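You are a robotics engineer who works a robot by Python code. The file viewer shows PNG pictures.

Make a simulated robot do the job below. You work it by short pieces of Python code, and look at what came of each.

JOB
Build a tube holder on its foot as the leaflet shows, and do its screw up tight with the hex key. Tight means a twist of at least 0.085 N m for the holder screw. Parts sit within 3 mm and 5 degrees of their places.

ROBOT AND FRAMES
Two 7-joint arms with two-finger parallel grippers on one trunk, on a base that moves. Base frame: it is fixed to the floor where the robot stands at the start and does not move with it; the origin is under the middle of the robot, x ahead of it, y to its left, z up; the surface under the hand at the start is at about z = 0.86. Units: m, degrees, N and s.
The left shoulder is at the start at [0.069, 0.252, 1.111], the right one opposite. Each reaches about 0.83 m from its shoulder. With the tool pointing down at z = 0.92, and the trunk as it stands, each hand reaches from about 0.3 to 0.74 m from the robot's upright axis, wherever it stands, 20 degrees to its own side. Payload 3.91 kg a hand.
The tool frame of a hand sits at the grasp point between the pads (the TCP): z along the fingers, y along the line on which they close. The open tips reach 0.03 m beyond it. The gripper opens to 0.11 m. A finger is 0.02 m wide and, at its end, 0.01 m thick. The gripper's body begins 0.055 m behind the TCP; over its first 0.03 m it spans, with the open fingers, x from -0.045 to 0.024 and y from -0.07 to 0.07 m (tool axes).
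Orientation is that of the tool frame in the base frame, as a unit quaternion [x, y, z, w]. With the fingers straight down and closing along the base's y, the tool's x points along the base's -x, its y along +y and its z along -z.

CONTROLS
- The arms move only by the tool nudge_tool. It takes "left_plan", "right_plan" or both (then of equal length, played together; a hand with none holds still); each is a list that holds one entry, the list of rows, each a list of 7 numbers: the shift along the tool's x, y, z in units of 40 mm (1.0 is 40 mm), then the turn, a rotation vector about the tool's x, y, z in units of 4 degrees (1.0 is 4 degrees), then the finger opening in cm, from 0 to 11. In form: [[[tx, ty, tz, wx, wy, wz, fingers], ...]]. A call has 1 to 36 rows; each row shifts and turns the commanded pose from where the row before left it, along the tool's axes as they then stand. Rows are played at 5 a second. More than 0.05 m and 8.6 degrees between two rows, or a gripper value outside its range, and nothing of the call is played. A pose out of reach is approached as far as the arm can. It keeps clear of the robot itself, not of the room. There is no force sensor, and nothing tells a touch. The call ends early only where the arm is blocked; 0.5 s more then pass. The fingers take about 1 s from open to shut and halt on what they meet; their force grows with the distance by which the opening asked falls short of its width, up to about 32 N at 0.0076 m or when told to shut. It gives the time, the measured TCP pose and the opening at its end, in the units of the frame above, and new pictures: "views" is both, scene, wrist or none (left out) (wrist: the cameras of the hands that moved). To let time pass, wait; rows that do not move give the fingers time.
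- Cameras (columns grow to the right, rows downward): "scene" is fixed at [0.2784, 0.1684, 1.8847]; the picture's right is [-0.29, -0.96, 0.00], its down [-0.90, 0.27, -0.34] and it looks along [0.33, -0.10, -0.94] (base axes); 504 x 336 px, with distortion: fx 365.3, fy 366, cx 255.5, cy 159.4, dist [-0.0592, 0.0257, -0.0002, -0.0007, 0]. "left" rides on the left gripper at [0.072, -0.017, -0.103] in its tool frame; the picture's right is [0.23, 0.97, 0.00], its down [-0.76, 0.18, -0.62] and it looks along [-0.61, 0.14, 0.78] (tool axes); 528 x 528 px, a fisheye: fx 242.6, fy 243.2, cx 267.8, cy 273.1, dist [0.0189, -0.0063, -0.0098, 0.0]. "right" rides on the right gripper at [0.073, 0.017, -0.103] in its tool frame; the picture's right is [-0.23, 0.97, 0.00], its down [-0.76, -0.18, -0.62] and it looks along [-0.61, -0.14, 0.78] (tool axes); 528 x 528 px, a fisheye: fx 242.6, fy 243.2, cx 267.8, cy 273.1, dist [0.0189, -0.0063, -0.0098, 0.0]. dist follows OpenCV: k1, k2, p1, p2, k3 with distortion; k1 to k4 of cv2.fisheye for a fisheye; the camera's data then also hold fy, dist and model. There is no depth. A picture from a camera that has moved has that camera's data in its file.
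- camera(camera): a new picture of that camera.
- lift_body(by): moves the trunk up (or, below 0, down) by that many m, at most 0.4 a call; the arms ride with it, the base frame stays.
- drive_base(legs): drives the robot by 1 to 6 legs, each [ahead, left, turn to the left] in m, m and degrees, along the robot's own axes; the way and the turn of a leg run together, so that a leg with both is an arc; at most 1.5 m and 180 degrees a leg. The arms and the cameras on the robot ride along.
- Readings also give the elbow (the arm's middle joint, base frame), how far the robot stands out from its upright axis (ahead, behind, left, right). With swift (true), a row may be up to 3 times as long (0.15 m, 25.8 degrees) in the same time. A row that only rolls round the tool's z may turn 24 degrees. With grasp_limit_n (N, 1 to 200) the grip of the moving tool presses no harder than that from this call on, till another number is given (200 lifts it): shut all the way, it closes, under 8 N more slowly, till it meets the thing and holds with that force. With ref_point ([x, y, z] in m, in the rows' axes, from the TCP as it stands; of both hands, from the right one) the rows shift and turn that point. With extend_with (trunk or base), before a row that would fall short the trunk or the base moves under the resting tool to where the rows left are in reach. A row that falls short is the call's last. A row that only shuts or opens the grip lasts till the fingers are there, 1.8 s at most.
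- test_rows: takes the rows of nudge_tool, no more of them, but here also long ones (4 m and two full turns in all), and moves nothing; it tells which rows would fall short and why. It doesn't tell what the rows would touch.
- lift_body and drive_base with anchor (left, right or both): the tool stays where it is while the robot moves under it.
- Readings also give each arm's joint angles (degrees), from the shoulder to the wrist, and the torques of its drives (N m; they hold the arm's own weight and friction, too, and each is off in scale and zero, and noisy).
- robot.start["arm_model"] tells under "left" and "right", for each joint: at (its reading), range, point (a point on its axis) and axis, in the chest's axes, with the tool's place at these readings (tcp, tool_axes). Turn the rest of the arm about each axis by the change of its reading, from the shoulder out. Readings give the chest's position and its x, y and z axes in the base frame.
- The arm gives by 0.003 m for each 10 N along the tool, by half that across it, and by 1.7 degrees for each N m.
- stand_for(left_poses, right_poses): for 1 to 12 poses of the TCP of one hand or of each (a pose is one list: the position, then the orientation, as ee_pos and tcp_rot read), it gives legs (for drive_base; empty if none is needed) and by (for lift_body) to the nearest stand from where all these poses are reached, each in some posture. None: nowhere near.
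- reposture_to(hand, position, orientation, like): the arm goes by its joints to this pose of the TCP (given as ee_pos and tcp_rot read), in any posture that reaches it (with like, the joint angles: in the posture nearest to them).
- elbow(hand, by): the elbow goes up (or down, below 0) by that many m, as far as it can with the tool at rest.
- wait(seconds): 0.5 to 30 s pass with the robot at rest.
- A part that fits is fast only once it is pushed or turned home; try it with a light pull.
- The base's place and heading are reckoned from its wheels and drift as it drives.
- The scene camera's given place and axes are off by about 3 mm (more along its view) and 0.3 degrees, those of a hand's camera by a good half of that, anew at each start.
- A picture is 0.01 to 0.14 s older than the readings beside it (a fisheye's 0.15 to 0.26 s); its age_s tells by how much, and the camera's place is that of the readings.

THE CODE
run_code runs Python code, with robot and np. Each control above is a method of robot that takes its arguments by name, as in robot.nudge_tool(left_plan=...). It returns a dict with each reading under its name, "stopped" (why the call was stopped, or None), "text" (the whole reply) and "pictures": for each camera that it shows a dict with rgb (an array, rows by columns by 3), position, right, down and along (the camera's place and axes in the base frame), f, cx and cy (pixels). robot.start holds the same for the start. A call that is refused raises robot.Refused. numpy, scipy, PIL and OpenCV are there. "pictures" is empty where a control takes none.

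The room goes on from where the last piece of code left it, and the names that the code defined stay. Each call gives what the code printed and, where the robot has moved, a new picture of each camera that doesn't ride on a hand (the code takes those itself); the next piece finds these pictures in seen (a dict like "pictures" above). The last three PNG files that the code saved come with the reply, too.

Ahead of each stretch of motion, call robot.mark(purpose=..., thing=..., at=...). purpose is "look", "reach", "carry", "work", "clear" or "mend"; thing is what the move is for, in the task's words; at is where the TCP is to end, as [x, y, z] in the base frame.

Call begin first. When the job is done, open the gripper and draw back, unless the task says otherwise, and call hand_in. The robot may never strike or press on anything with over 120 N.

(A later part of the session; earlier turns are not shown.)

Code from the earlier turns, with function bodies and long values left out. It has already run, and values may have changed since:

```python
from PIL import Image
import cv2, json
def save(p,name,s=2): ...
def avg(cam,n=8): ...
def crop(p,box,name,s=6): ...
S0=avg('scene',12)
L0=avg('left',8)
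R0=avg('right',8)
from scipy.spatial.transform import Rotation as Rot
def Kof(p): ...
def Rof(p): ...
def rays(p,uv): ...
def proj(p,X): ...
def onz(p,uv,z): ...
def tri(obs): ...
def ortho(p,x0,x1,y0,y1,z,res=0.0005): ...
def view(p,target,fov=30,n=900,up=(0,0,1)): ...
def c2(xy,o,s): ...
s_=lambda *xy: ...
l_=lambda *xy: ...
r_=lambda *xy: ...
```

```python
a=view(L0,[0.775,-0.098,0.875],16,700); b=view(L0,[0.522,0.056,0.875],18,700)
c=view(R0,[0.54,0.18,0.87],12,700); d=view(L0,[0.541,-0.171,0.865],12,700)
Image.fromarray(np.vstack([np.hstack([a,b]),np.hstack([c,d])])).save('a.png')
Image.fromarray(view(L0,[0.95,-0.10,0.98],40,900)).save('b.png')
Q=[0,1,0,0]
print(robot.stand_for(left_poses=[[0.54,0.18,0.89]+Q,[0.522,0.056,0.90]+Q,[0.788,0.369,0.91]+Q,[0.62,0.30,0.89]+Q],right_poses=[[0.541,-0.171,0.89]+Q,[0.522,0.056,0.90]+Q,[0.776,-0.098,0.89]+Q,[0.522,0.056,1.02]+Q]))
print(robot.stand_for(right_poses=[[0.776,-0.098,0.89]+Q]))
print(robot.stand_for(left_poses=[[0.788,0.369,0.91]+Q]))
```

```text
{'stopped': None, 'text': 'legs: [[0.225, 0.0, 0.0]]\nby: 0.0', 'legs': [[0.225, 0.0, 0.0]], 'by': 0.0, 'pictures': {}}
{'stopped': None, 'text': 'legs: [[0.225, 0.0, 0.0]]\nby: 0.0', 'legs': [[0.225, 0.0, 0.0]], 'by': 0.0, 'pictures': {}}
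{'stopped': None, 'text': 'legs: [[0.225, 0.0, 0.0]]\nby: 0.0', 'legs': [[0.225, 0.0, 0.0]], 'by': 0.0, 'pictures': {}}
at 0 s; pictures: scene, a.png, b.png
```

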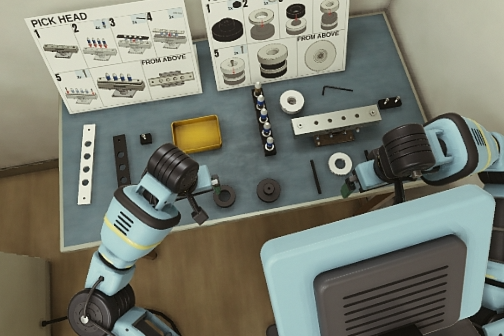

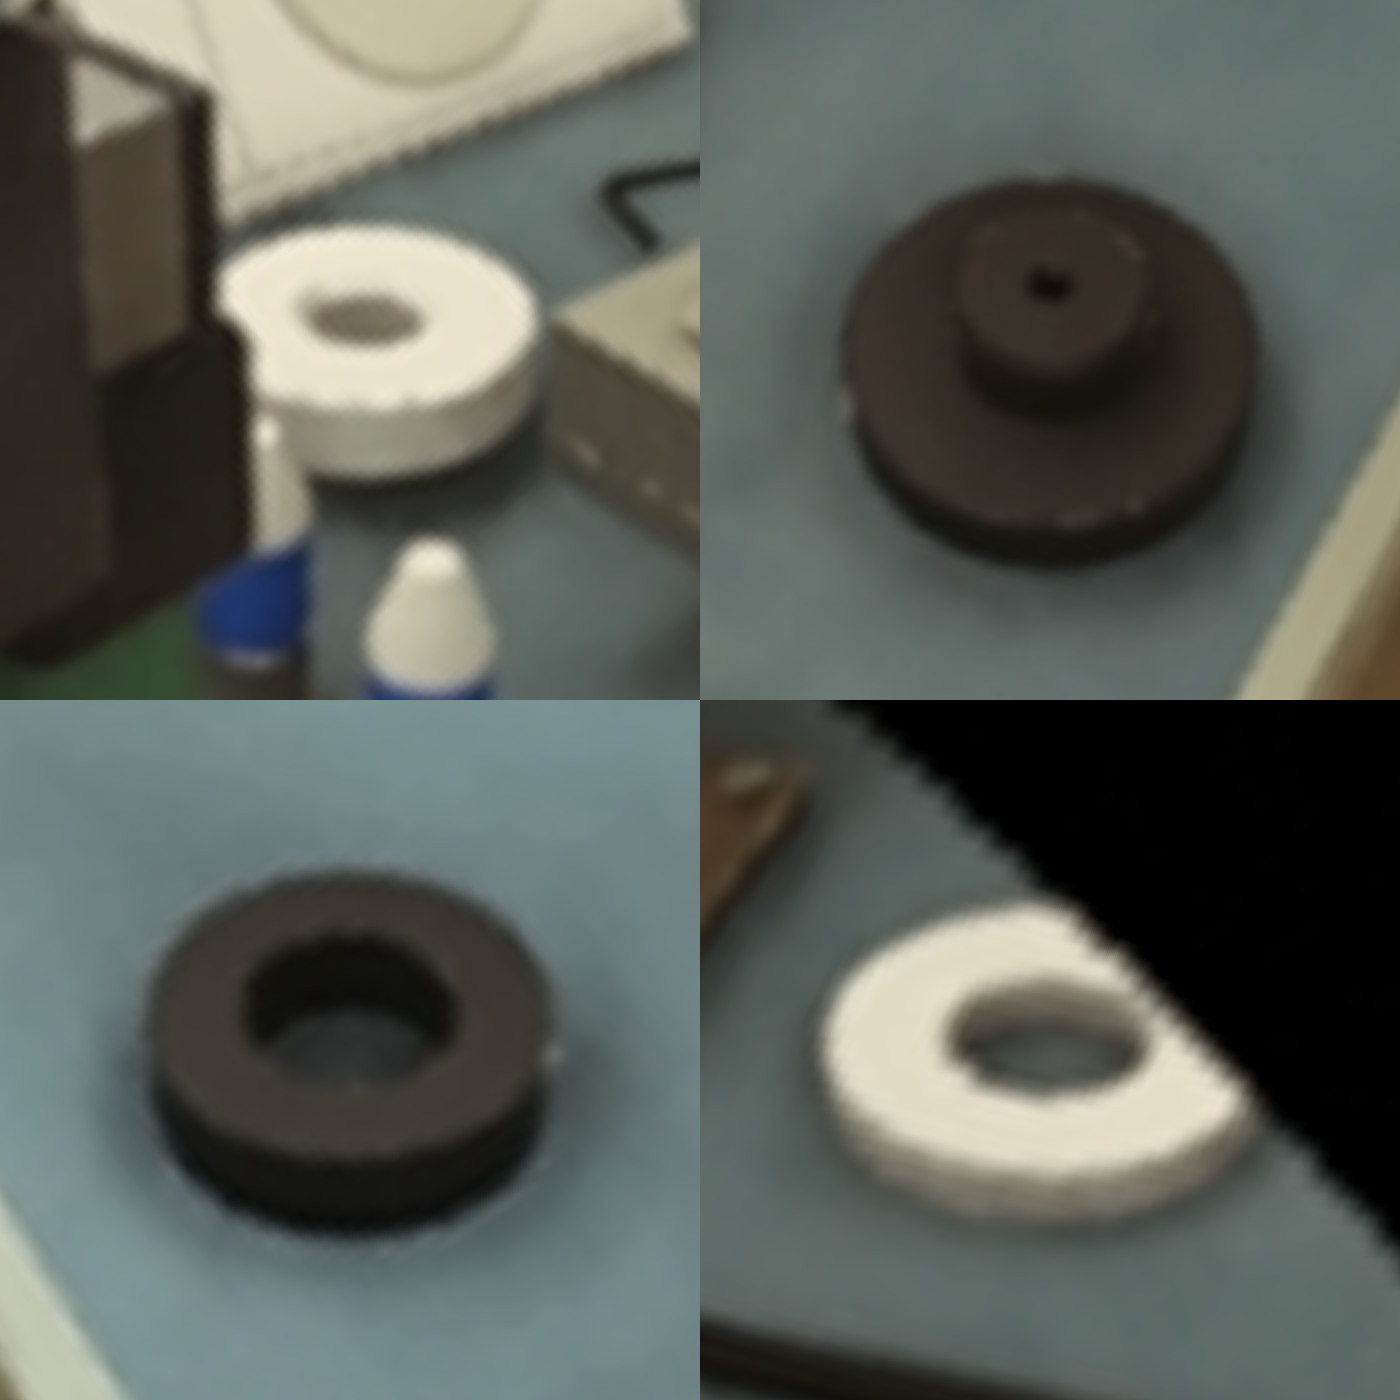

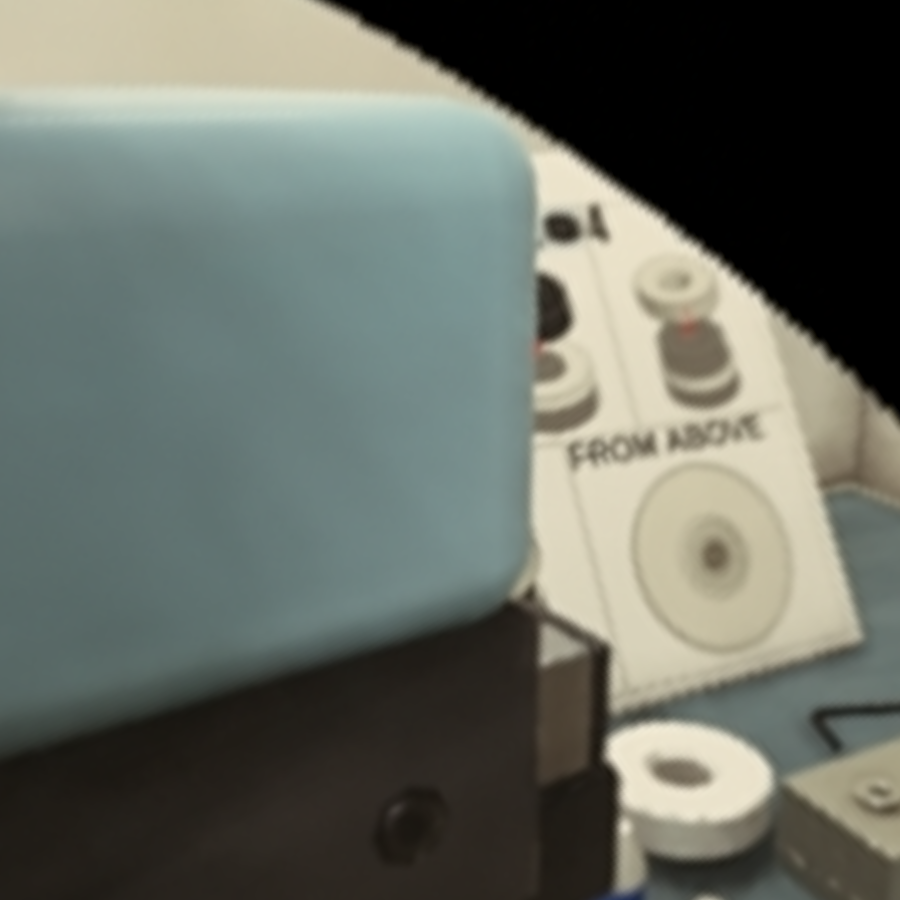

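```python
from scipy.optimize import least_squares
AM=robot.start['arm_model']; ST=dict(robot.start)
def chest(st=None):
    st=st or ST; A=np.array(st['chest axes']).T; U,_,Vt=np.linalg.svd(A); return np.array(st['chest position']),U@Vt
def fk(h,q,ch=None,full=False):
    m=AM[h]; R=np.eye(3); t=np.zeros(3); pts=[]
    for i in range(7):
        a=np.array(m['axis'][i]); a=a/np.linalg.norm(a); p=np.array(m['point'][i]); pts.append(R@p+t)
        Ri=Rot.from_rotvec(a*np.radians(q[i]-m['at'][i])).as_matrix()
        t=t+R@(p-Ri@p); R=R@Ri
    cp,cR=ch or chest()
    X=cp+cR@(R@np.array(m['tcp'])+t); T=cR@R@np.array(m['tool_axes']).T
    if full: return X,T,[cp+cR@p for p in pts]
    return X,T
for h in ['left','right']:
    print(fk(h,ST[h+'_joint angles'],full=True))
def ik(h,X,T,q0,ch=None,marg=3,w=2e-5):
    rg=np.array(AM[h]['range']); lo=rg[:,0]+marg; hi=rg[:,1]-marg; q0=np.clip(q0,lo+.01,hi-.01)
    def f(q):
        x,t=fk(h,q,ch); return np.r_[x-X,0.2*Rot.from_matrix(t@T.T).as_rotvec(),w*(q-q0)]
    s=least_squares(f,q0,bounds=(lo,hi),x_scale=30); return s.x,np.linalg.norm(s.fun[:6])
def Rdown(yaw=0): return Rot.from_euler('z',yaw,degrees=True).as_matrix()@np.diag([-1.,1,-1])
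cp,cR=chest()
for d in [0.10,0.14,0.18,0.225]:
    ch=(cp+[d,0,0],cR); print('drive',d)
    for h,X,yaw in [('right',[0.541,-0.171,0.89],0),('right',[0.522,0.056,0.90],0),('right',[0.522,0.056,0.90],40),('right',[0.776,-0.098,0.90],0),('right',[0.776,-0.098,1.02],0),('right',[0.522,0.056,1.01],0),('left',[0.54,0.18,0.89],0),('left',[0.522,0.056,0.91],0),('left',[0.788,0.369,0.92],0),('left',[0.788,0.369,0.98],0)]:
        q,e=ik(h,np.array(X),Rdown(yaw),np.array(ST[h+'_joint angles']),ch); print(h,X,yaw,q.round(0),round(e*1000,1))
```

```text
(array([0.5176, 0.2522, 1.0689]), array([[-1.    , -0.0023,  0.0002],
       [-0.0023,  1.    , -0.0004],
       [-0.0002, -0.0003, -1.    ]]), [array([0.0691, 0.1817, 1.1114]), array([0.0691, 0.2517, 1.1114]), array([0.1414, 0.3205, 1.114 ]), array([0.3286, 0.4611, 1.1326]), array([0.4051, 0.4068, 1.1745]), array([0.5175, 0.2523, 1.2588]), array([0.5175, 0.2523, 1.2039])])
(array([ 0.411 , -0.1331,  1.1387]), array([[-0.9999, -0.0004,  0.0005],
       [-0.0003,  1.    , -0.0004],
       [-0.0005, -0.0004, -0.9999]]), [array([ 0.0691, -0.1823,  1.1114]), array([ 0.0691, -0.2523,  1.1114]), array([ 0.1523, -0.3043,  1.1298]), array([ 0.3576, -0.4024,  1.1879]), array([ 0.3932, -0.3212,  1.2399]), array([ 0.4109, -0.133 ,  1.3288]), array([ 0.411 , -0.1331,  1.2738])])
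drive 0.1
right [0.541, -0.171, 0.89] 0 [ 108.   43.  -83.  118.  -97.   93. -106.] 0.0
right [0.522, 0.056, 0.9] 0 [113.   5. -87.  97. -96.  93. -88.] 0.0
right [0.522, 0.056, 0.9] 40 [ 114.    5.  -88.   97.  -95.   92. -128.] 0.0
right [0.776, -0.098, 0.9] 0 [ 116.    3.  -88.   37.  -93.   89. -147.] 0.0
right [0.776, -0.098, 1.02] 0 [ 127.    0.  -85.   30.  -90.   99. -150.] 0.1
right [0.522, 0.056, 1.01] 0 [123.   4. -80.  95. -85. 100. -88.] 0.0
left [0.54, 0.18, 0.89] 0 [103.  44. -76. 119.  81. -97.  72.] 0.0
left [0.522, 0.056, 0.91] 0 [ 106.   23.  -78.  113.   81. -101.   88.] 0.0
left [0.788, 0.369, 0.92] 0 [116.  27. -79.  34.  80. -93.   7.] 0.0
left [0.788, 0.369, 0.98] 0 [121.  25. -79.  31.  81. -98.   5.] 0.1
drive 0.14
right [0.541, -0.171, 0.89] 0 [ 107.   45.  -83.  126.  -97.   94. -100.] 0.0
right [0.522, 0.056, 0.9] 0 [112.   5. -87. 104. -96.  94. -81.] 0.0
right [0.522, 0.056, 0.9] 40 [ 113.    5.  -88.  104.  -95.   93. -121.] 0.0
right [0.776, -0.098, 0.9] 0 [ 115.   13.  -87.   58.  -94.   90. -134.] 0.0
right [0.776, -0.098, 1.02] 0 [ 125.   11.  -83.   55.  -90.  101. -136.] 0.0
right [0.522, 0.056, 1.01] 0 [124.   4. -79. 102. -83. 100. -81.] 0.0
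left [0.54, 0.18, 0.89] 0 [101.  46. -76. 127.  81. -98.  78.] 0.0
left [0.522, 0.056, 0.91] 0 [ 105.   24.  -78.  121.   82. -102.   95.] 0.0
left [0.788, 0.369, 0.92] 0 [113.  38. -77.  57.  81. -95.  18.] 0.0
left [0.788, 0.369, 0.98] 0 [ 118.   38.  -76.   56.   82. -101.   18.] 0.0
drive 0.18
right [0.541, -0.171, 0.89] 0 [106.  47. -83. 134. -98.  95. -94.] 0.0
right [0.522, 0.056, 0.9] 0 [112.   4. -88. 111. -96.  94. -73.] 0.0
right [0.522, 0.056, 0.9] 40 [ 113.    4.  -88.  111.  -95.   93. -113.] 0.0
right [0.776, -0.098, 0.9] 0 [ 114.   19.  -86.   73.  -95.   91. -126.] 0.0
right [0.776, -0.098, 1.02] 0 [ 124.   17.  -81.   70.  -89.  102. -126.] 0.0
right [0.522, 0.056, 1.01] 0 [124.   3. -79. 109. -81.  99. -73.] 0.0
left [0.54, 0.18, 0.89] 0 [100.  48. -76. 135.  81. -98.  85.] 0.0
left [0.522, 0.056, 0.91] 0 [ 104.   23.  -78.  128.   83. -103.  102.] 0.0
left [0.788, 0.369, 0.92] 0 [110.  46. -75.  73.  82. -96.  25.] 0.0
left [0.788, 0.369, 0.98] 0 [ 116.   46.  -74.   72.   83. -103.   25.] 0.0
drive 0.225
right [0.541, -0.171, 0.89] 0 [106.  47. -84. 141. -97.  95. -87.] 6.9
right [0.522, 0.056, 0.9] 0 [111.   2. -88. 117. -96.  95. -65.] 0.0
right [0.522, 0.056, 0.9] 40 [ 112.    2.  -89.  117.  -96.   94. -105.] 0.0
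right [0.776, -0.098, 0.9] 0 [ 113.   24.  -85.   87.  -96.   92. -117.] 0.0
right [0.776, -0.098, 1.02] 0 [ 123.   22.  -79.   84.  -88.  103. -117.] 0.0
right [0.522, 0.056, 1.01] 0 [125.   1. -79. 115. -79.  98. -65.] 0.0
left [0.54, 0.18, 0.89] 0 [  95.   47.  -72.  141.   81. -103.   90.] 9.7
left [0.522, 0.056, 0.91] 0 [ 103.   21.  -79.  135.   83. -104.  112.] 0.0
left [0.788, 0.369, 0.92] 0 [108.  54. -74.  86.  83. -97.  31.] 0.0
left [0.788, 0.369, 0.98] 0 [ 114.   53.  -72.   86.   86. -104.   32.] 0.0
at 0 s; pictures: none, as the robot has not moved
```

```python
from scipy.ndimage import map_coordinates, gaussian_filter1d
def lum(p,wt=(.33,.34,.33)): return p['rgb'].astype(float)@np.array(wt)
def circ(c,r,ang,ax=None):
    a=np.radians(ang); E=np.eye(3) if ax is None else ax
    return np.array(c)+r*(np.outer(np.cos(a),E[:,0])+np.outer(np.sin(a),E[:,1]))
def edges(p,c,r,ang,sign,rng=2.5,wt=(.33,.34,.33),ax=None,thr=3):
    # sign +1: brighter outside
    G=lum(p,wt); uv=proj(p,circ(c,r,ang,ax)); t=proj(p,circ(c,r,np.array(ang)+0.5,ax))-uv
    n=np.c_[t[:,1],-t[:,0]]; n/=np.linalg.norm(n,axis=1)[:,None]
    n*=np.sign(((proj(p,circ(c,r*1.05,ang,ax))-uv)*n).sum(1))[:,None]
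    s=np.arange(-rng-1,rng+1.01,0.1); out=[]
    for u,nn in zip(uv,n):
        pts=u+np.outer(s,nn); v=map_coordinates(G,[pts[:,1],pts[:,0]],order=3,prefilter=False)
        g=np.gradient(v,0.1)*sign if sign else np.abs(np.gradient(v,0.1)); g[:10]=-1e9; g[-10:]=-1e9; k=np.argmax(g)
        if g[k]>thr and 10<k<len(s)-11: out.append(pts[k])
    return np.array(out).reshape(-1,2)
def cres(p,uv,c,r,ax=None):
    # signed px-like residual to a circle
    E=np.eye(3) if ax is None else ax
    d=rays(p,uv); o=np.array(p['position']); X=o+d*(((np.array(c)-o)@E[:,2])/(d@E[:,2]))[:,None]
    v=(X-c)@E; a=np.degrees(np.arctan2(v[:,1],v[:,0])); u=proj(p,circ(c,r,a,ax)); t=proj(p,circ(c,r,a+.5,ax))-u
    n=np.c_[t[:,1],-t[:,0]]; n/=np.linalg.norm(n,axis=1)[:,None]
    return ((uv-u)*n).sum(1)
def overlay(p,target,fov,curves,n=700,up=(0,0,1),gain=1,pts=None):
    im=view(p,target,fov,n,up)
    if gain!=1: im=(255*(im/255.)**(1/gain)).astype(np.uint8)
    im=np.ascontiguousarray(im)
    o=np.array(p['position']); a=np.array(target)-o; a/=np.linalg.norm(a); r=np.cross(a,up); r/=np.linalg.norm(r); d=np.cross(a,r); k=(n-1)/2/np.tan(np.radians(fov/2))
    def px(v): return np.c_[(v@r)/(v@a)*k+(n-1)/2,(v@d)/(v@a)*k+(n-1)/2]
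    for X in curves:
        for q in px(np.array(X).reshape(-1,3)-o): cv2.circle(im,(int(round(q[0])),int(round(q[1]))),1,(255,0,0),-1)
    if pts is not None and len(pts):
        for q in px(rays(p,pts)): cv2.circle(im,(int(round(q[0])),int(round(q[1]))),2,(0,255,0),-1)
    return im
def unview(p,target,fov,xy,n=700,up=(0,0,1)):
    o=np.array(p['position']); a=np.array(target)-o; a/=np.linalg.norm(a); r=np.cross(a,up); r/=np.linalg.norm(r); d=np.cross(a,r); k=(n-1)/2/np.tan(np.radians(fov/2))
    xy=np.array(xy,float).reshape(-1,2)
    return proj(p,o+a+np.outer((xy[:,0]-(n-1)/2)/k,r)+np.outer((xy[:,1]-(n-1)/2)/k,d))
A=np.arange(0,360,6.)
def cyl(xy,lst): return [circ([xy[0],xy[1],z],r,A) for r,z in lst]
foot=cyl((0.5218,0.056),[(.034,.861),(.034,.875),(.015,.875),(.015,.8924),(.003,.8924)])
br=cyl((0.5395,0.18),[(.031,.861),(.031,.8786),(.016,.8786),(.016,.861)])
wr=cyl((0.541,-0.1706),[(.035,.861),(.035,.868),(.0155,.868)])
cap=cyl((0.769,-0.094),[(.037,.888),(.037,.872),(.014,.888)])
ims=[overlay(L0,[0.522,0.056,0.875],16,foot,550,gain=1.8),overlay(L0,[0.54,0.18,0.875],16,br,550,gain=1.8),overlay(L0,[0.769,-0.094,0.88],12,cap,550),
overlay(R0,[0.522,0.056,0.875],12,foot,550,gain=1.8),overlay(R0,[0.54,0.18,0.875],10,br,550,gain=1.8),overlay(R0,[0.541,-0.171,0.865],13,wr,550)]
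Image.fromarray(np.vstack([np.hstack(ims[:3]),np.hstack(ims[3:])])).save('a.png')
```

```text
at 0 s; pictures: a.png
```

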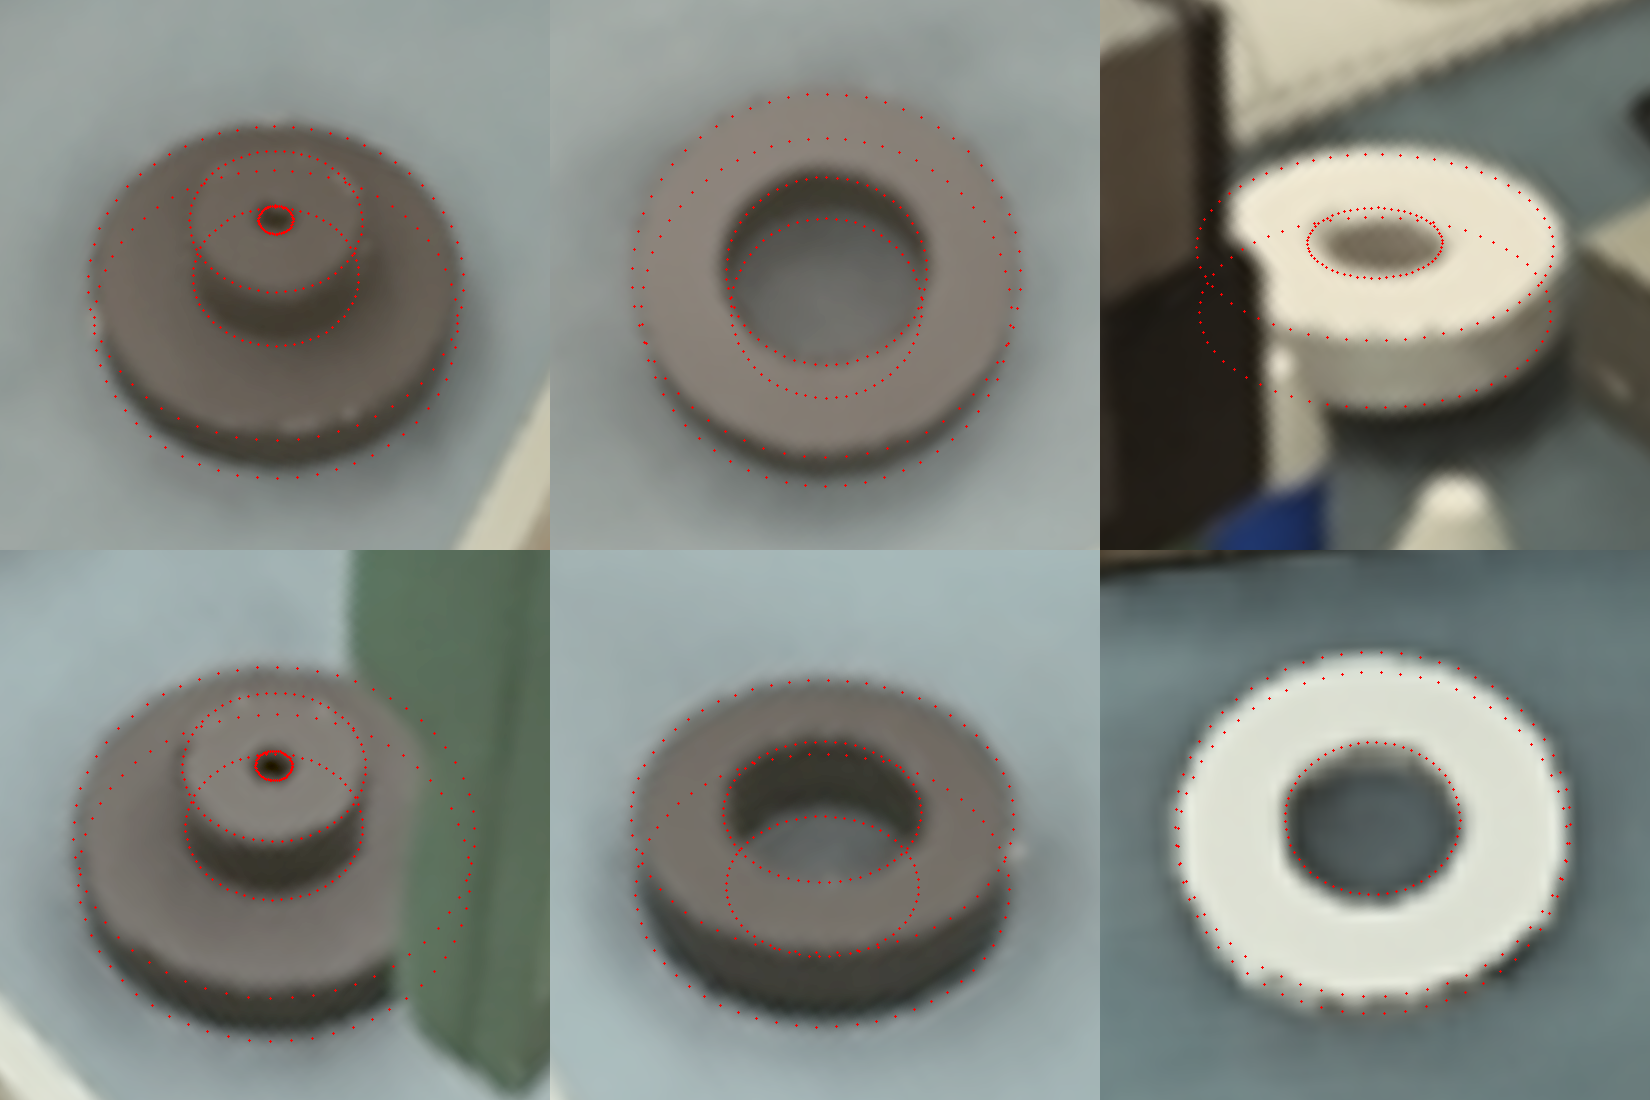

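```python
def frame(z,x):
    z=np.array(z,float); z/=np.linalg.norm(z); x=np.array(x,float); x-=z*(x@z); x/=np.linalg.norm(x); return np.c_[x,np.cross(z,x),z]
def tilt(az,th):
    # tool z pointing to azimuth az, th deg below horizontal; camera (tool +x) up
    a,t=np.radians([az,th]); return frame([np.cos(a)*np.cos(t),np.sin(a)*np.cos(t),-np.sin(t)],[np.cos(a)*np.sin(t),np.sin(a)*np.sin(t),np.cos(t)])
def track(h,poses,q,ch,n=8):
    X0,T0=fk(h,q,ch); worst=0
    for X,T in poses:
        rv=Rot.from_matrix(T@T0.T).as_rotvec()
        for s in np.linspace(0,1,n+1)[1:]:
            q,e=ik(h,X0+s*(np.array(X)-X0),Rot.from_rotvec(rv*s).as_matrix()@T0,q,ch); worst=max(worst,e)
        X0,T0=np.array(X),T
    return q,round(worst*1000,1)
F=np.array([0.522,0.056,0.873])
for d in [(0.12,0,0),(0.12,0.03,0)]:
    ch=(cp+d,cR)
    for az in [-60,-75,-90,-105]:
        T=tilt(az,30); X=F-0.022*T[:,2]
        for q0 in ([105,24,-78,121,82,-102,95],[60,40,-40,120,0,-30,0],[30,50,-30,120,-60,30,0]):
            q,e=ik('left',X,T,np.array(q0,float),ch); print(d,az,q.round(0),round(e*1000,1),fk('left',q,ch,True)[2][3].round(2))
```

```text
(0.12, 0, 0) -60 [ 29.  16. -17. 140.  46. -77. 160.] 0.0 [0.22 0.34 0.79]
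(0.12, 0, 0) -60 [  50.   47.  -45.  140. -137.   51.    9.] 0.0 [0.3  0.48 0.89]
(0.12, 0, 0) -60 [  42.   40.  -35.  140. -135.   57.    1.] 0.0 [0.27 0.45 0.86]
(0.12, 0, 0) -75 [ 49.  44. -37. 132.  70. -54. 160.] 0.0 [0.3  0.47 0.88]
(0.12, 0, 0) -75 [  70.   55.  -62.  132. -110.   37.  -11.] 0.0 [0.34 0.51 0.96]
(0.12, 0, 0) -75 [  53.   47.  -41.  132. -110.   51.  -18.] 0.0 [0.31 0.48 0.9 ]
(0.12, 0, 0) -90 [ 73.  52. -61. 123.  98. -45. 139.] 0.0 [0.36 0.5  0.96]
(0.12, 0, 0) -90 [ 85.  55. -75. 123. -77.  37. -43.] 0.0 [0.37 0.51 1.  ]
(0.12, 0, 0) -90 [ 59.  45. -43. 123. -89.  57. -40.] 0.0 [0.33 0.47 0.91]
(0.12, 0, 0) -105 [ 76.  47. -59. 113. 111. -59. 121.] 0.0 [0.38 0.48 0.95]
(0.12, 0, 0) -105 [ 86.  50. -73. 113. -62.  52. -63.] 0.0 [0.39 0.49 0.99]
(0.12, 0, 0) -105 [ 64.  40. -44. 113. -77.  71. -55.] 0.0 [0.36 0.45 0.9 ]
(0.12, 0.03, 0) -60 [ 32.  14. -23. 139.  40. -76. 163.] 0.0 [0.23 0.35 0.79]
(0.12, 0.03, 0) -60 [ 119.   45. -121.  139.   -1.  -35.  -97.] 0.0 [0.44 0.5  1.1 ]
(0.12, 0.03, 0) -60 [  44.   34.  -39.  139. -140.   61.    3.] 0.0 [0.29 0.45 0.84]
(0.12, 0.03, 0) -75 [ 47.  34. -35. 132.  63. -62. 161.] 0.0 [0.3  0.45 0.85]
(0.12, 0.03, 0) -75 [  69.   49.  -62.  132. -117.   41.   -5.] 0.0 [0.35 0.51 0.94]
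(0.12, 0.03, 0) -75 [  54.   41.  -44.  132. -116.   53.  -13.] 0.0 [0.32 0.48 0.88]
(0.12, 0.03, 0) -90 [ 70.  46. -57. 123.  90. -49. 145.] 0.0 [0.37 0.5  0.93]
(0.12, 0.03, 0) -90 [ 88.  50. -79. 123. -83.  34. -36.] 0.0 [0.39 0.52 1.  ]
(0.12, 0.03, 0) -90 [ 62.  41. -47. 123. -94.  56. -35.] 0.0 [0.35 0.48 0.9 ]
(0.12, 0.03, 0) -105 [ 75.  42. -59. 113. 106. -59. 125.] 0.0 [0.39 0.48 0.94]
(0.12, 0.03, 0) -105 [ 89.  46. -77. 113. -64.  49. -60.] 0.0 [0.41 0.5  0.99]
(0.12, 0.03, 0) -105 [ 66.  36. -47. 113. -80.  69. -52.] 0.0 [0.38 0.46 0.9 ]
at 0 s; pictures: none, as the robot has not moved
```

```python
from scipy.spatial.transform import Slerp
def pose(h,st=None):
    st=st or ST; return np.array(st[h+'_ee_pos']),Rot.from_quat(st[h+'_tcp_rot']).as_matrix()
def row(X0,T0,X1,T1,g):
    return list(map(float,np.r_[T0.T@(np.array(X1)-X0)/0.04,np.degrees(Rot.from_matrix(T0.T@T1).as_rotvec())/4,g]))
def test(h,wps,start=None):
    X0,T0=start or pose(h); rows=[]
    for X,T in wps:
        rows.append(row(X0,T0,X,T,8)); X0,T0=np.array(X,float),T
    return robot.test_rows(**{h+'_plan':[rows]})['text']
D=np.array([0.12,0.02,0])
print(test('right',[(np.array(x)-D,Rdown(y)) for x,y in [([0.541,-0.171,0.95],0),([0.541,-0.171,0.895],0),([0.522,0.056,0.96],20),([0.522,0.056,0.90],20),([0.776,-0.098,1.02],0),([0.776,-0.098,0.90],0),([0.522,0.056,1.0],80),([0.522,0.056,1.0],-40),([0.522,0.056,1.0],-150),([0.522,0.056,1.0],-220)]]))
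print(test('left',[(np.array(x)-D,Rdown(y)) for x,y in [([0.54,0.18,0.95],0),([0.54,0.18,0.895],0),([0.522,0.056,0.96],-20),([0.522,0.056,0.90],-20),([0.788,0.369,1.0],0),([0.788,0.369,0.91],0),([0.60,0.30,0.89],-18)]]+[(F-D+[0,0.1,0.08],tilt(-95,30)),(F-D+[0,0.02,0.011],tilt(-95,30))]))
```

```text
every row is in reach
every row is in reach
at 0 s; pictures: scene
```

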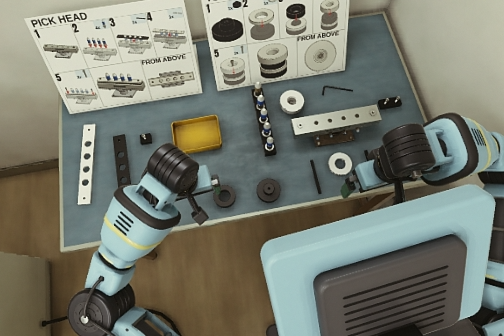

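```python
robot.mark(purpose='reach',thing='white ring of the tube holder',at=[0.532,-0.113,1.138])
r=robot.drive_base(legs=[[0.12,0.02,0]]); print(r['text'])
ST.update({k:v for k,v in r.items() if k!='pictures'})
L1=avg('left',6); R1=avg('right',6); S1=avg('scene',6)
def camtool(h,p):
    X,T=pose(h); return T.T@(p['position']-X), T.T@Rof(p)
print(camtool('left',L1),camtool('right',R1),S1['position'])
save(L1,'left.png'); save(R1,'right.png')
```

```text
clock: 1.8
left_ee_pos: [0.6321, 0.2741, 1.0687]
left_tcp_rot: [-0.001, 1.0, -0.001, -0.001]
left_gripper_width: 0.1099
left_joint angles: [121.1, 43.6, -67.3, 96.3, 94.5, -113.8, 54.1]
left_joint torques: [12.66, 0.47, 9.99, -0.31, 0.15, 0.11, -0.19]
left_elbow: [0.4437, 0.4822, 1.1311]
right_ee_pos: [0.5276, -0.1118, 1.1385]
right_tcp_rot: [-0.001, 1.0, -0.001, 0.001]
right_gripper_width: 0.1098
right_joint angles: [131.4, 31.4, -65.2, 108.7, -68.1, 115.2, -95.4]
right_joint torques: [18.57, 0.21, 9.71, -1.82, 0.08, -0.06, -0.18]
right_elbow: [0.4755, -0.3793, 1.19]
trunk travel left (down, up): [-0.375, 0.139]
robot x, y, heading: [0.1163, 0.0213, 0.1]
stands out: [0.568, 0.3, 0.539, 0.475]
chest position: [0.1672, 0.0218, 1.1204]
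chest axes: [[0.8751, 0.0018, -0.4839], [-0.002, 1.0, 0.0001], [0.4839, 0.0009, 0.8751]]
(array([ 0.0724, -0.0187, -0.1023]), array([[ 0.2283, -0.7607, -0.6076],
       [ 0.9736,  0.1781,  0.1427],
       [-0.0003, -0.6241,  0.7813]])) (array([ 0.073 ,  0.0184, -0.1028]), array([[-0.2295, -0.7623, -0.6052],
       [ 0.9733, -0.1809, -0.1413],
       [-0.0018, -0.6215,  0.7834]])) [0.2784 0.1684 1.8847]
at 2 s; pictures: scene, left.png, right.png
```

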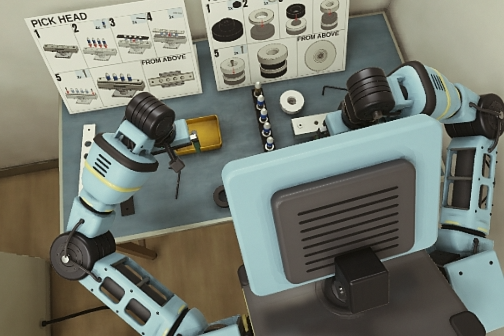

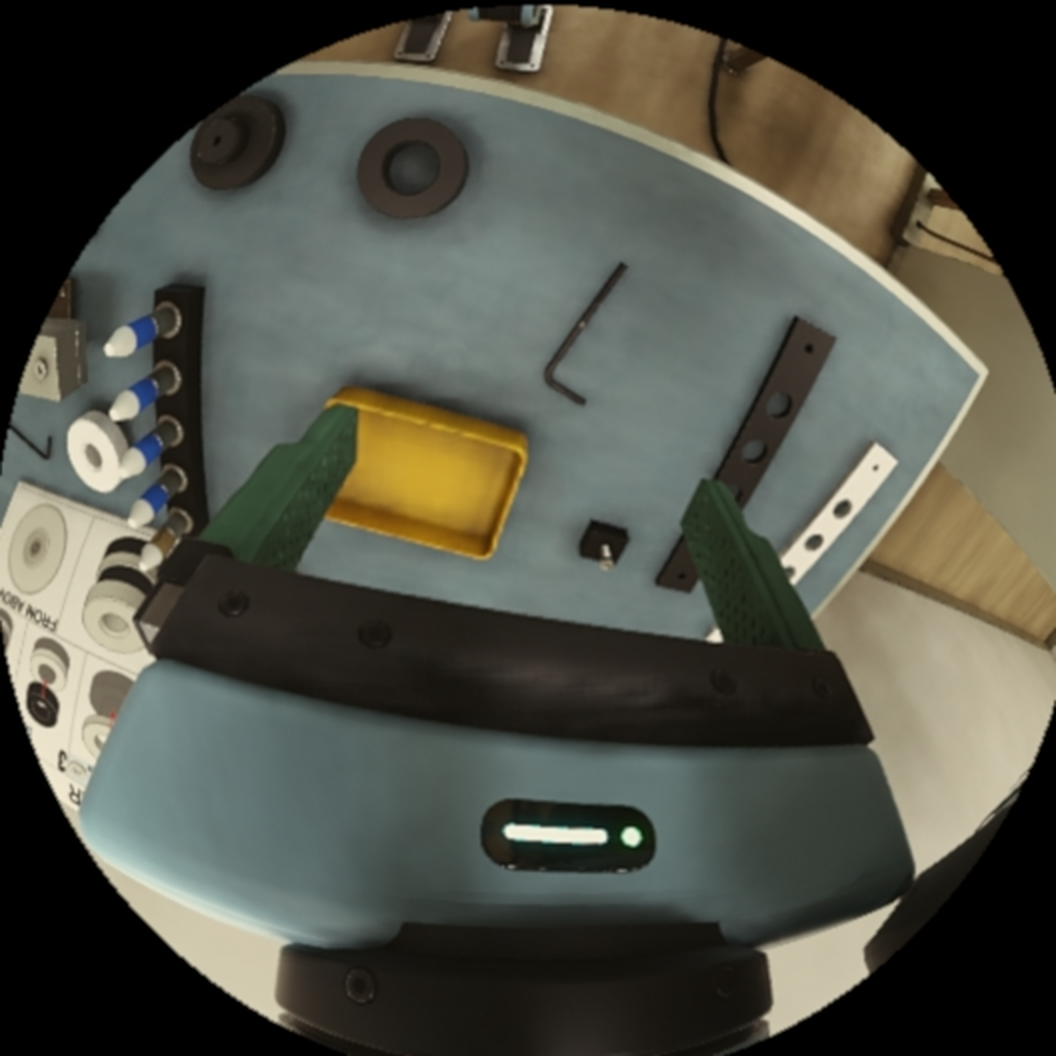

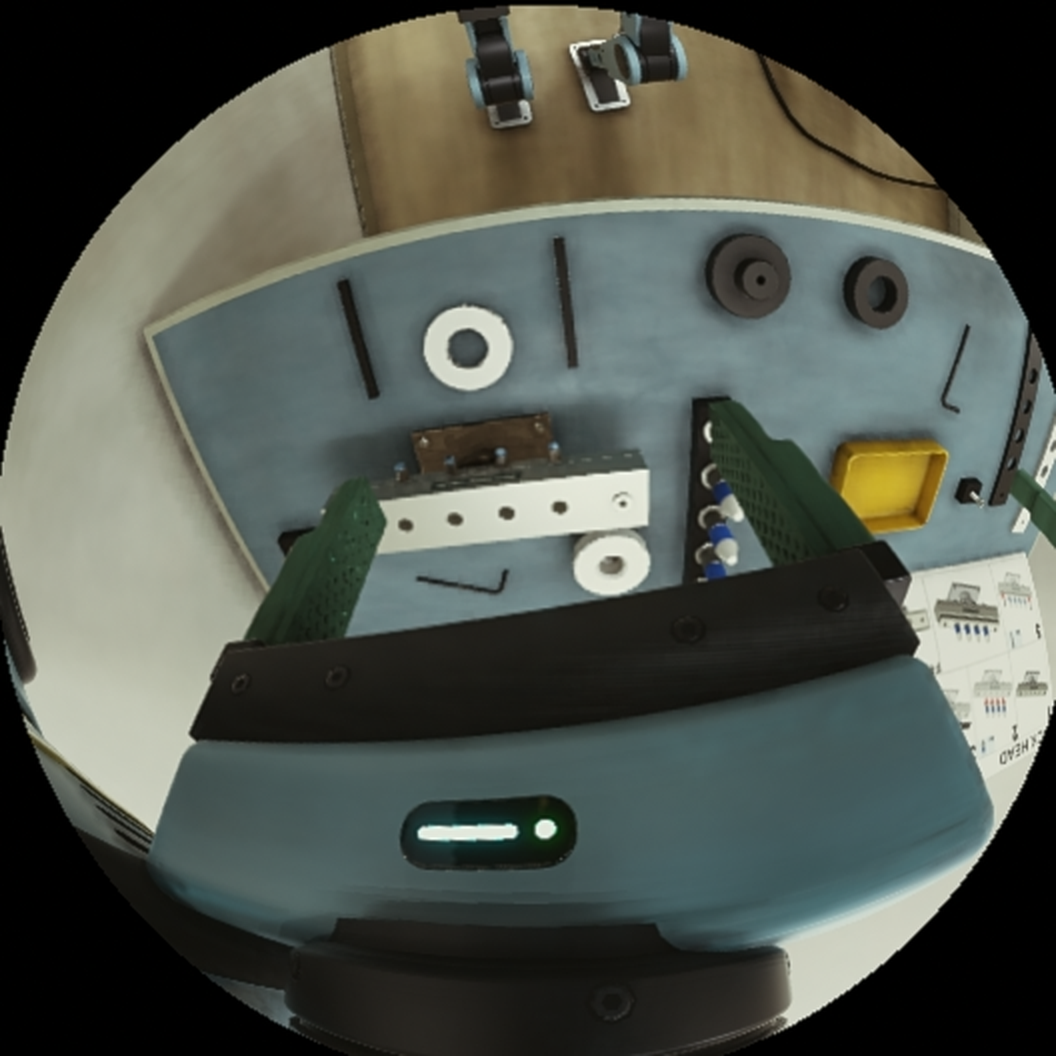

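```python
for p in (L0,L1,R0,R1): print(p['position'],p['right'],p['down'],p['along'])
for h in ['left','right']: print(fk(h,ST[h+'_joint angles'])[0],pose(h)[0])
l1=lambda *xy:(L1,c2(xy,(0,0),2)); r1=lambda *xy:(R1,c2(xy,(0,0),2))
print('foot',tri([l1(217,141),r1(761,280)]))
print('br',tri([l1(411,168),r1(882,294)]))
print('cap',tri([l1(92,454),r1(612,566)]))
print('screw',tri([l1(607,564),r1(980,502)]))
print('key',tri([l1(624,264),r1(968,325)]),tri([l1(548,377),r1(944,406)]),tri([l1(585,402),r1(959,411)]))
print('key2',tri([l1(48,456),r1(500,591)]),tri([l1(50,437),r1(506,570)]),onz(R1,[r1(417,578)[1],r1(500,591)[1],r1(506,570)[1]],0.865))
a=ortho(L1,0.55,0.69,0.23,0.37,0.865,0.0002); b=ortho(R1,0.72,0.86,-0.32,-0.18,0.865,0.0002)
c=view(L1,[0.783,0.366,0.885],12,700); d=view(R1,[0.77,-0.095,0.885],14,700)
Image.fromarray(np.vstack([np.hstack([a[:700,:700],b[:700,:700]]),np.hstack([c,d])])).save('a.png')
Image.fromarray(view(L1,[0.95,-0.10,0.98],50,1000)).save('b.png')
```

```text
[0.4437 0.2351 1.1699] [-0.228   0.9736  0.0002] [0.7611 0.1782 0.6236] [ 0.6072  0.1423 -0.7817]
[0.5599 0.2555 1.1712] [-0.2302  0.9732 -0.0012] [0.7616 0.1809 0.6222] [ 0.6058  0.1424 -0.7828]
[ 0.3389 -0.1152  1.2406] [0.2291 0.9734 0.0003] [ 0.7611 -0.1793  0.6234] [ 0.6068 -0.1426 -0.7819]
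[ 0.4544 -0.0933  1.2411] [0.2276 0.9738 0.0003] [ 0.7614 -0.1781  0.6234] [ 0.607  -0.1416 -0.7819]
[0.6327 0.2752 1.0684] [0.6321 0.2741 1.0687]
[ 0.5268 -0.1103  1.1382] [ 0.5276 -0.1118  1.1385]
foot (array([0.523 , 0.057 , 0.8951]), [np.float64(1.6), np.float64(1.6)])
br (array([0.5412, 0.1807, 0.8802]), [np.float64(1.4), np.float64(1.4)])
cap (array([ 0.7645, -0.0911,  0.8927]), [np.float64(0.2), np.float64(0.2)])
screw (array([0.7745, 0.3604, 0.8979]), [np.float64(0.6), np.float64(0.6)])
key (array([0.573 , 0.3127, 0.8667]), [np.float64(1.0), np.float64(1.0)]) (array([0.6577, 0.2855, 0.8702]), [np.float64(1.2), np.float64(1.2)]) (array([0.6679, 0.314 , 0.8683]), [np.float64(0.1), np.float64(0.1)])
key2 (array([ 0.798 , -0.2134,  0.8637]), [np.float64(0.1), np.float64(0.1)]) (array([ 0.7732, -0.1998,  0.8623]), [np.float64(1.4), np.float64(1.4)]) [[ 0.7589 -0.2949  0.865 ]
 [ 0.7967 -0.213   0.865 ]
 [ 0.7692 -0.1987  0.865 ]]
at 2 s; pictures: a.png, b.png
```

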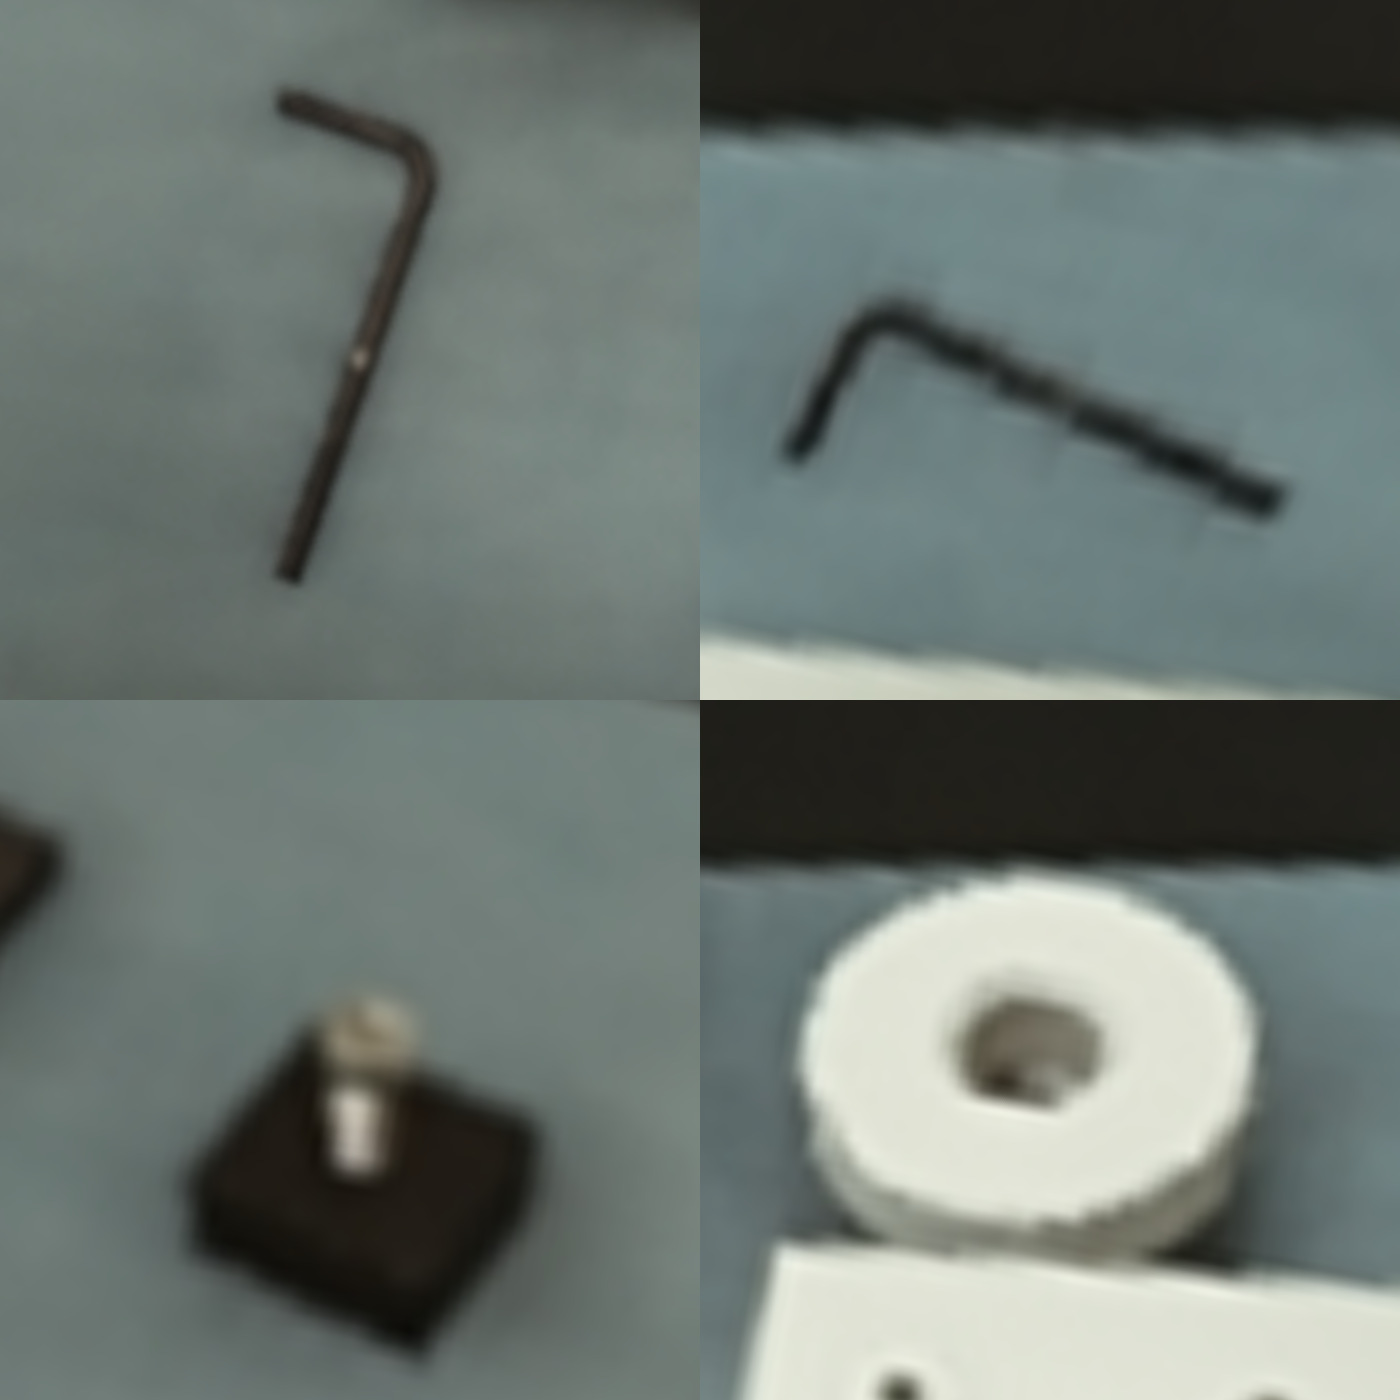

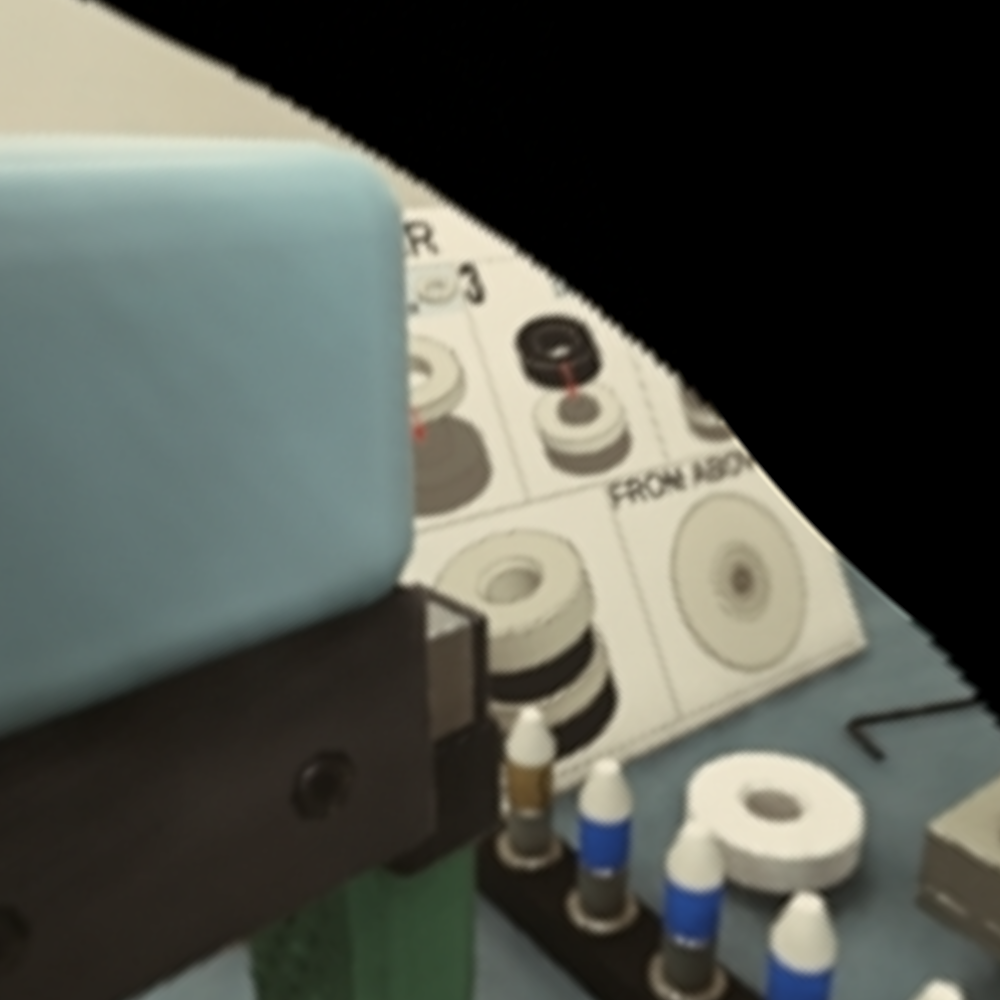

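```python
CMD={'left':(np.array([0.6325,0.2742,1.0686]),Rdown(0.1)),'right':(np.array([0.5273,-0.1108,1.1384]),Rdown(0.1))}
GRIP={'left':11.,'right':11.}
LOG=[]
def plan(h,wps,v=0.04,w=7.5,rnd=0.02,n=None,ease=True):
    """wps: list of (X,T or None,g or None); rounded corners, eased ends. returns poses"""
    X0,T0=CMD[h]; g0=GRIP[h]; Xs=[X0];Ts=[T0];gs=[g0]
    for X,T,g in wps:
        Xs.append(np.array(X,float)); Ts.append(Ts[-1] if T is None else T); gs.append(gs[-1] if g is None else g)
    cost=[max(np.linalg.norm(Xs[i+1]-Xs[i])/v,np.degrees(Rot.from_matrix(Ts[i].T@Ts[i+1]).magnitude())/w,1e-3) for i in range(len(wps))]
    s=np.r_[0,np.cumsum(cost)]; tot=s[-1]
    if n is None: n=int(np.ceil(tot+(1.5 if ease else 0)-1e-6))
    n=max(n,1)
    sp=np.ones(n)
    if ease and n>=3: sp[0]=0.55; sp[-1]=0.35
    if ease and n>=5: sp[-2]=0.75; sp[1]=0.9
    u=np.cumsum(sp)/sp.sum()*tot
    sl=Slerp(s,Rot.from_matrix(np.array(Ts))); Xs=np.array(Xs); out=[]
    for uu in u:
        uu=min(uu,tot); hw=min(rnd/v,uu,tot-uu); q=np.clip(uu+np.linspace(-hw,hw,9),0,tot)
        X=np.array([np.interp(q,s,Xs[:,k]).mean() for k in range(3)])
        out.append((X,sl(q).mean().as_matrix(),float(np.interp(uu,s,gs))))
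    return out
def rows_of(h,ps):
    X0,T0=CMD[h]; rows=[]
    for X,T,g in ps: rows.append(row(X0,T0,X,T,g)); X0,T0=X,T
    return rows
def play(left=None,right=None,show=True,**kw):
    pl={h:list(p) for h,p in (('left',left),('right',right)) if p is not None}
    n=max(len(p) for p in pl.values())
    for p in pl.values(): p+= [p[-1]]*(n-len(p))
    for i in range(0,n,36):
        r=robot.nudge_tool(**{h+'_plan':[rows_of(h,p[i:i+36])] for h,p in pl.items()},**kw)
        ST.update({k:v for k,v in r.items() if k!='pictures'})
        for h,p in pl.items():
            e=p[i:i+36][-1]; CMD[h]=(e[0].copy(),e[1].copy()); GRIP[h]=e[2]
        LOG.append((dict(ST),dict(CMD)))
        if r['stopped']: print('STOPPED',r['text']); raise RuntimeError(r['stopped'])
    if show:
        for h in pl: status(h)
    return r
def status(h):
    X,T=pose(h); c=CMD[h]
    print(h,'t',ST['clock'],'cmd',c[0],'meas-cmd mm',((X-c[0])*1000).round(1),'deg',np.degrees(Rot.from_matrix(T@c[1].T).as_rotvec()).round(2),'w',ST[h+'_gripper_width'],'\n  q',ST[h+'_joint angles'],'tau',ST[h+'_joint torques'],'chest',ST['chest position'])
def grip(h,g,**kw): return play(**{h:[(CMD[h][0],CMD[h][1],g)]},**kw)
PICS={}
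def snap(h,name,n=6):
    p=avg(h,n); p['hand']=h; p['meas']=pose(h); p['cmd']=CMD[h]; p['st']=dict(ST); PICS[name]=p; return p
for nm,p,h,st in [('L0',L0,'left',robot.start),('R0',R0,'right',robot.start),('L1',L1,'left',ST),('R1',R1,'right',ST)]:
    p['hand']=h; p['meas']=pose(h,st); p['st']=dict(st); p['cmd']=None; PICS[nm]=p
robot.mark(purpose='reach',thing='white ring of the tube holder',at=[0.541,-0.170,0.895])
r=play(right=plan('right',[([0.541,-0.170,0.97],Rdown(0),9.2),([0.541,-0.170,0.935],None,9.0)]))
print(r['text'])
R2=snap('right','R2'); save(R2,'right.png')
```

```text
STOPPED clock: 3.1
left_ee_pos: [0.6335, 0.274, 1.067]
left_tcp_rot: [-0.001, 1.0, -0.001, -0.001]
left_gripper_width: 0.1099
left_joint angles: [121.6, 43.4, -67.1, 96.2, 94.7, -114.2, 54.1]
left_joint torques: [12.2, 0.41, 10.21, -0.2, 0.12, 0.02, -0.1]
left_elbow: [0.4447, 0.4834, 1.1299]
right_ee_pos: [0.5344, -0.1433, 1.0454]
right_tcp_rot: [-0.001, 1.0, -0.002, -0.002]
right_gripper_width: 0.0931
right_joint angles: [133.4, 42.4, -82.8, 118.0, -72.5, 99.9, -102.2]
right_joint torques: [17.07, -0.11, 10.51, -2.6, 0.13, 0.1, -0.03]
right_elbow: [0.4442, -0.4354, 1.1749]
right joints allow a turn about the tool's z of: [280.0, -70.0]
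trunk travel left (down, up): [-0.371, 0.143]
robot x, y, heading: [0.1165, 0.0214, 0.1]
stands out: [0.569, 0.301, 0.539, 0.52]
chest position: [0.1684, 0.0206, 1.117]
chest axes: [[0.8724, 0.0014, -0.4888], [-0.002, 1.0, -0.0007], [0.4888, 0.0015, 0.8724]]
stopped in row 5 (right hand): the arm was blocked; the commanded pose is now the measured one
Traceback (most recent call last):
  File "code12", line 52, in <module>
    r=play(right=plan('right',[([0.541,-0.170,0.97],Rdown(0),9.2),([0.541,-0.170,0.935],None,9.0)]))
  File "code12", line 38, in play
    if r['stopped']: print('STOPPED',r['text']); raise RuntimeError(r['stopped'])
                                                 ^^^^^^^^^^^^^^^^^^^^^^^^^^^^^^^^
RuntimeError: stopped in row 5 (right hand): the arm was blocked; the commanded pose is now the measured one
at 3 s; pictures: scene
```

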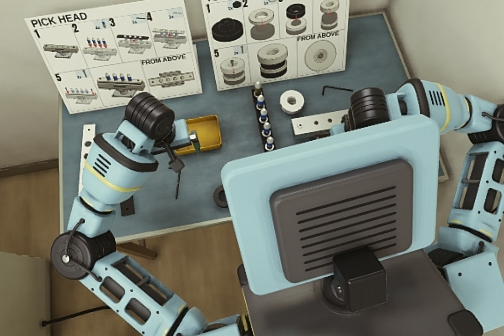

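```python
CMD['right']=pose('right'); GRIP['right']=9.3
R2=snap('right','R2'); S2=avg('scene',6); save(R2,'right.png'); crop(S2,(330,0,504,260),'a.png',5)
print('floor line R0',onz(R0,[c2(x,(0,0),2) for x in [(356,40),(378,200),(410,345)]],0))
print('floor line R1',onz(R1,[c2(x,(0,0),2) for x in [(343,45),(370,225)]],0))
print('bench corner',onz(R1,[c2((145,333),(0,0),2),c2((265,590),(0,0),2)],0.863))
print('scene corner',onz(S0,[(385,11),(427,122)],0.863))
```

```text
floor line R0 [[-0.2893 -0.406   0.    ]
 [ 0.1821 -0.4675  0.    ]
 [ 0.5731 -0.5078  0.    ]]
floor line R1 [[-0.175  -0.4193  0.    ]
 [ 0.3528 -0.4845  0.    ]]
bench corner [[ 0.4146 -0.4615  0.863 ]
 [ 0.7383 -0.4955  0.863 ]]
scene corner [[ 1.0355 -0.5363  0.863 ]
 [ 0.5972 -0.4866  0.863 ]]
at 3 s; pictures: right.png, a.png
```

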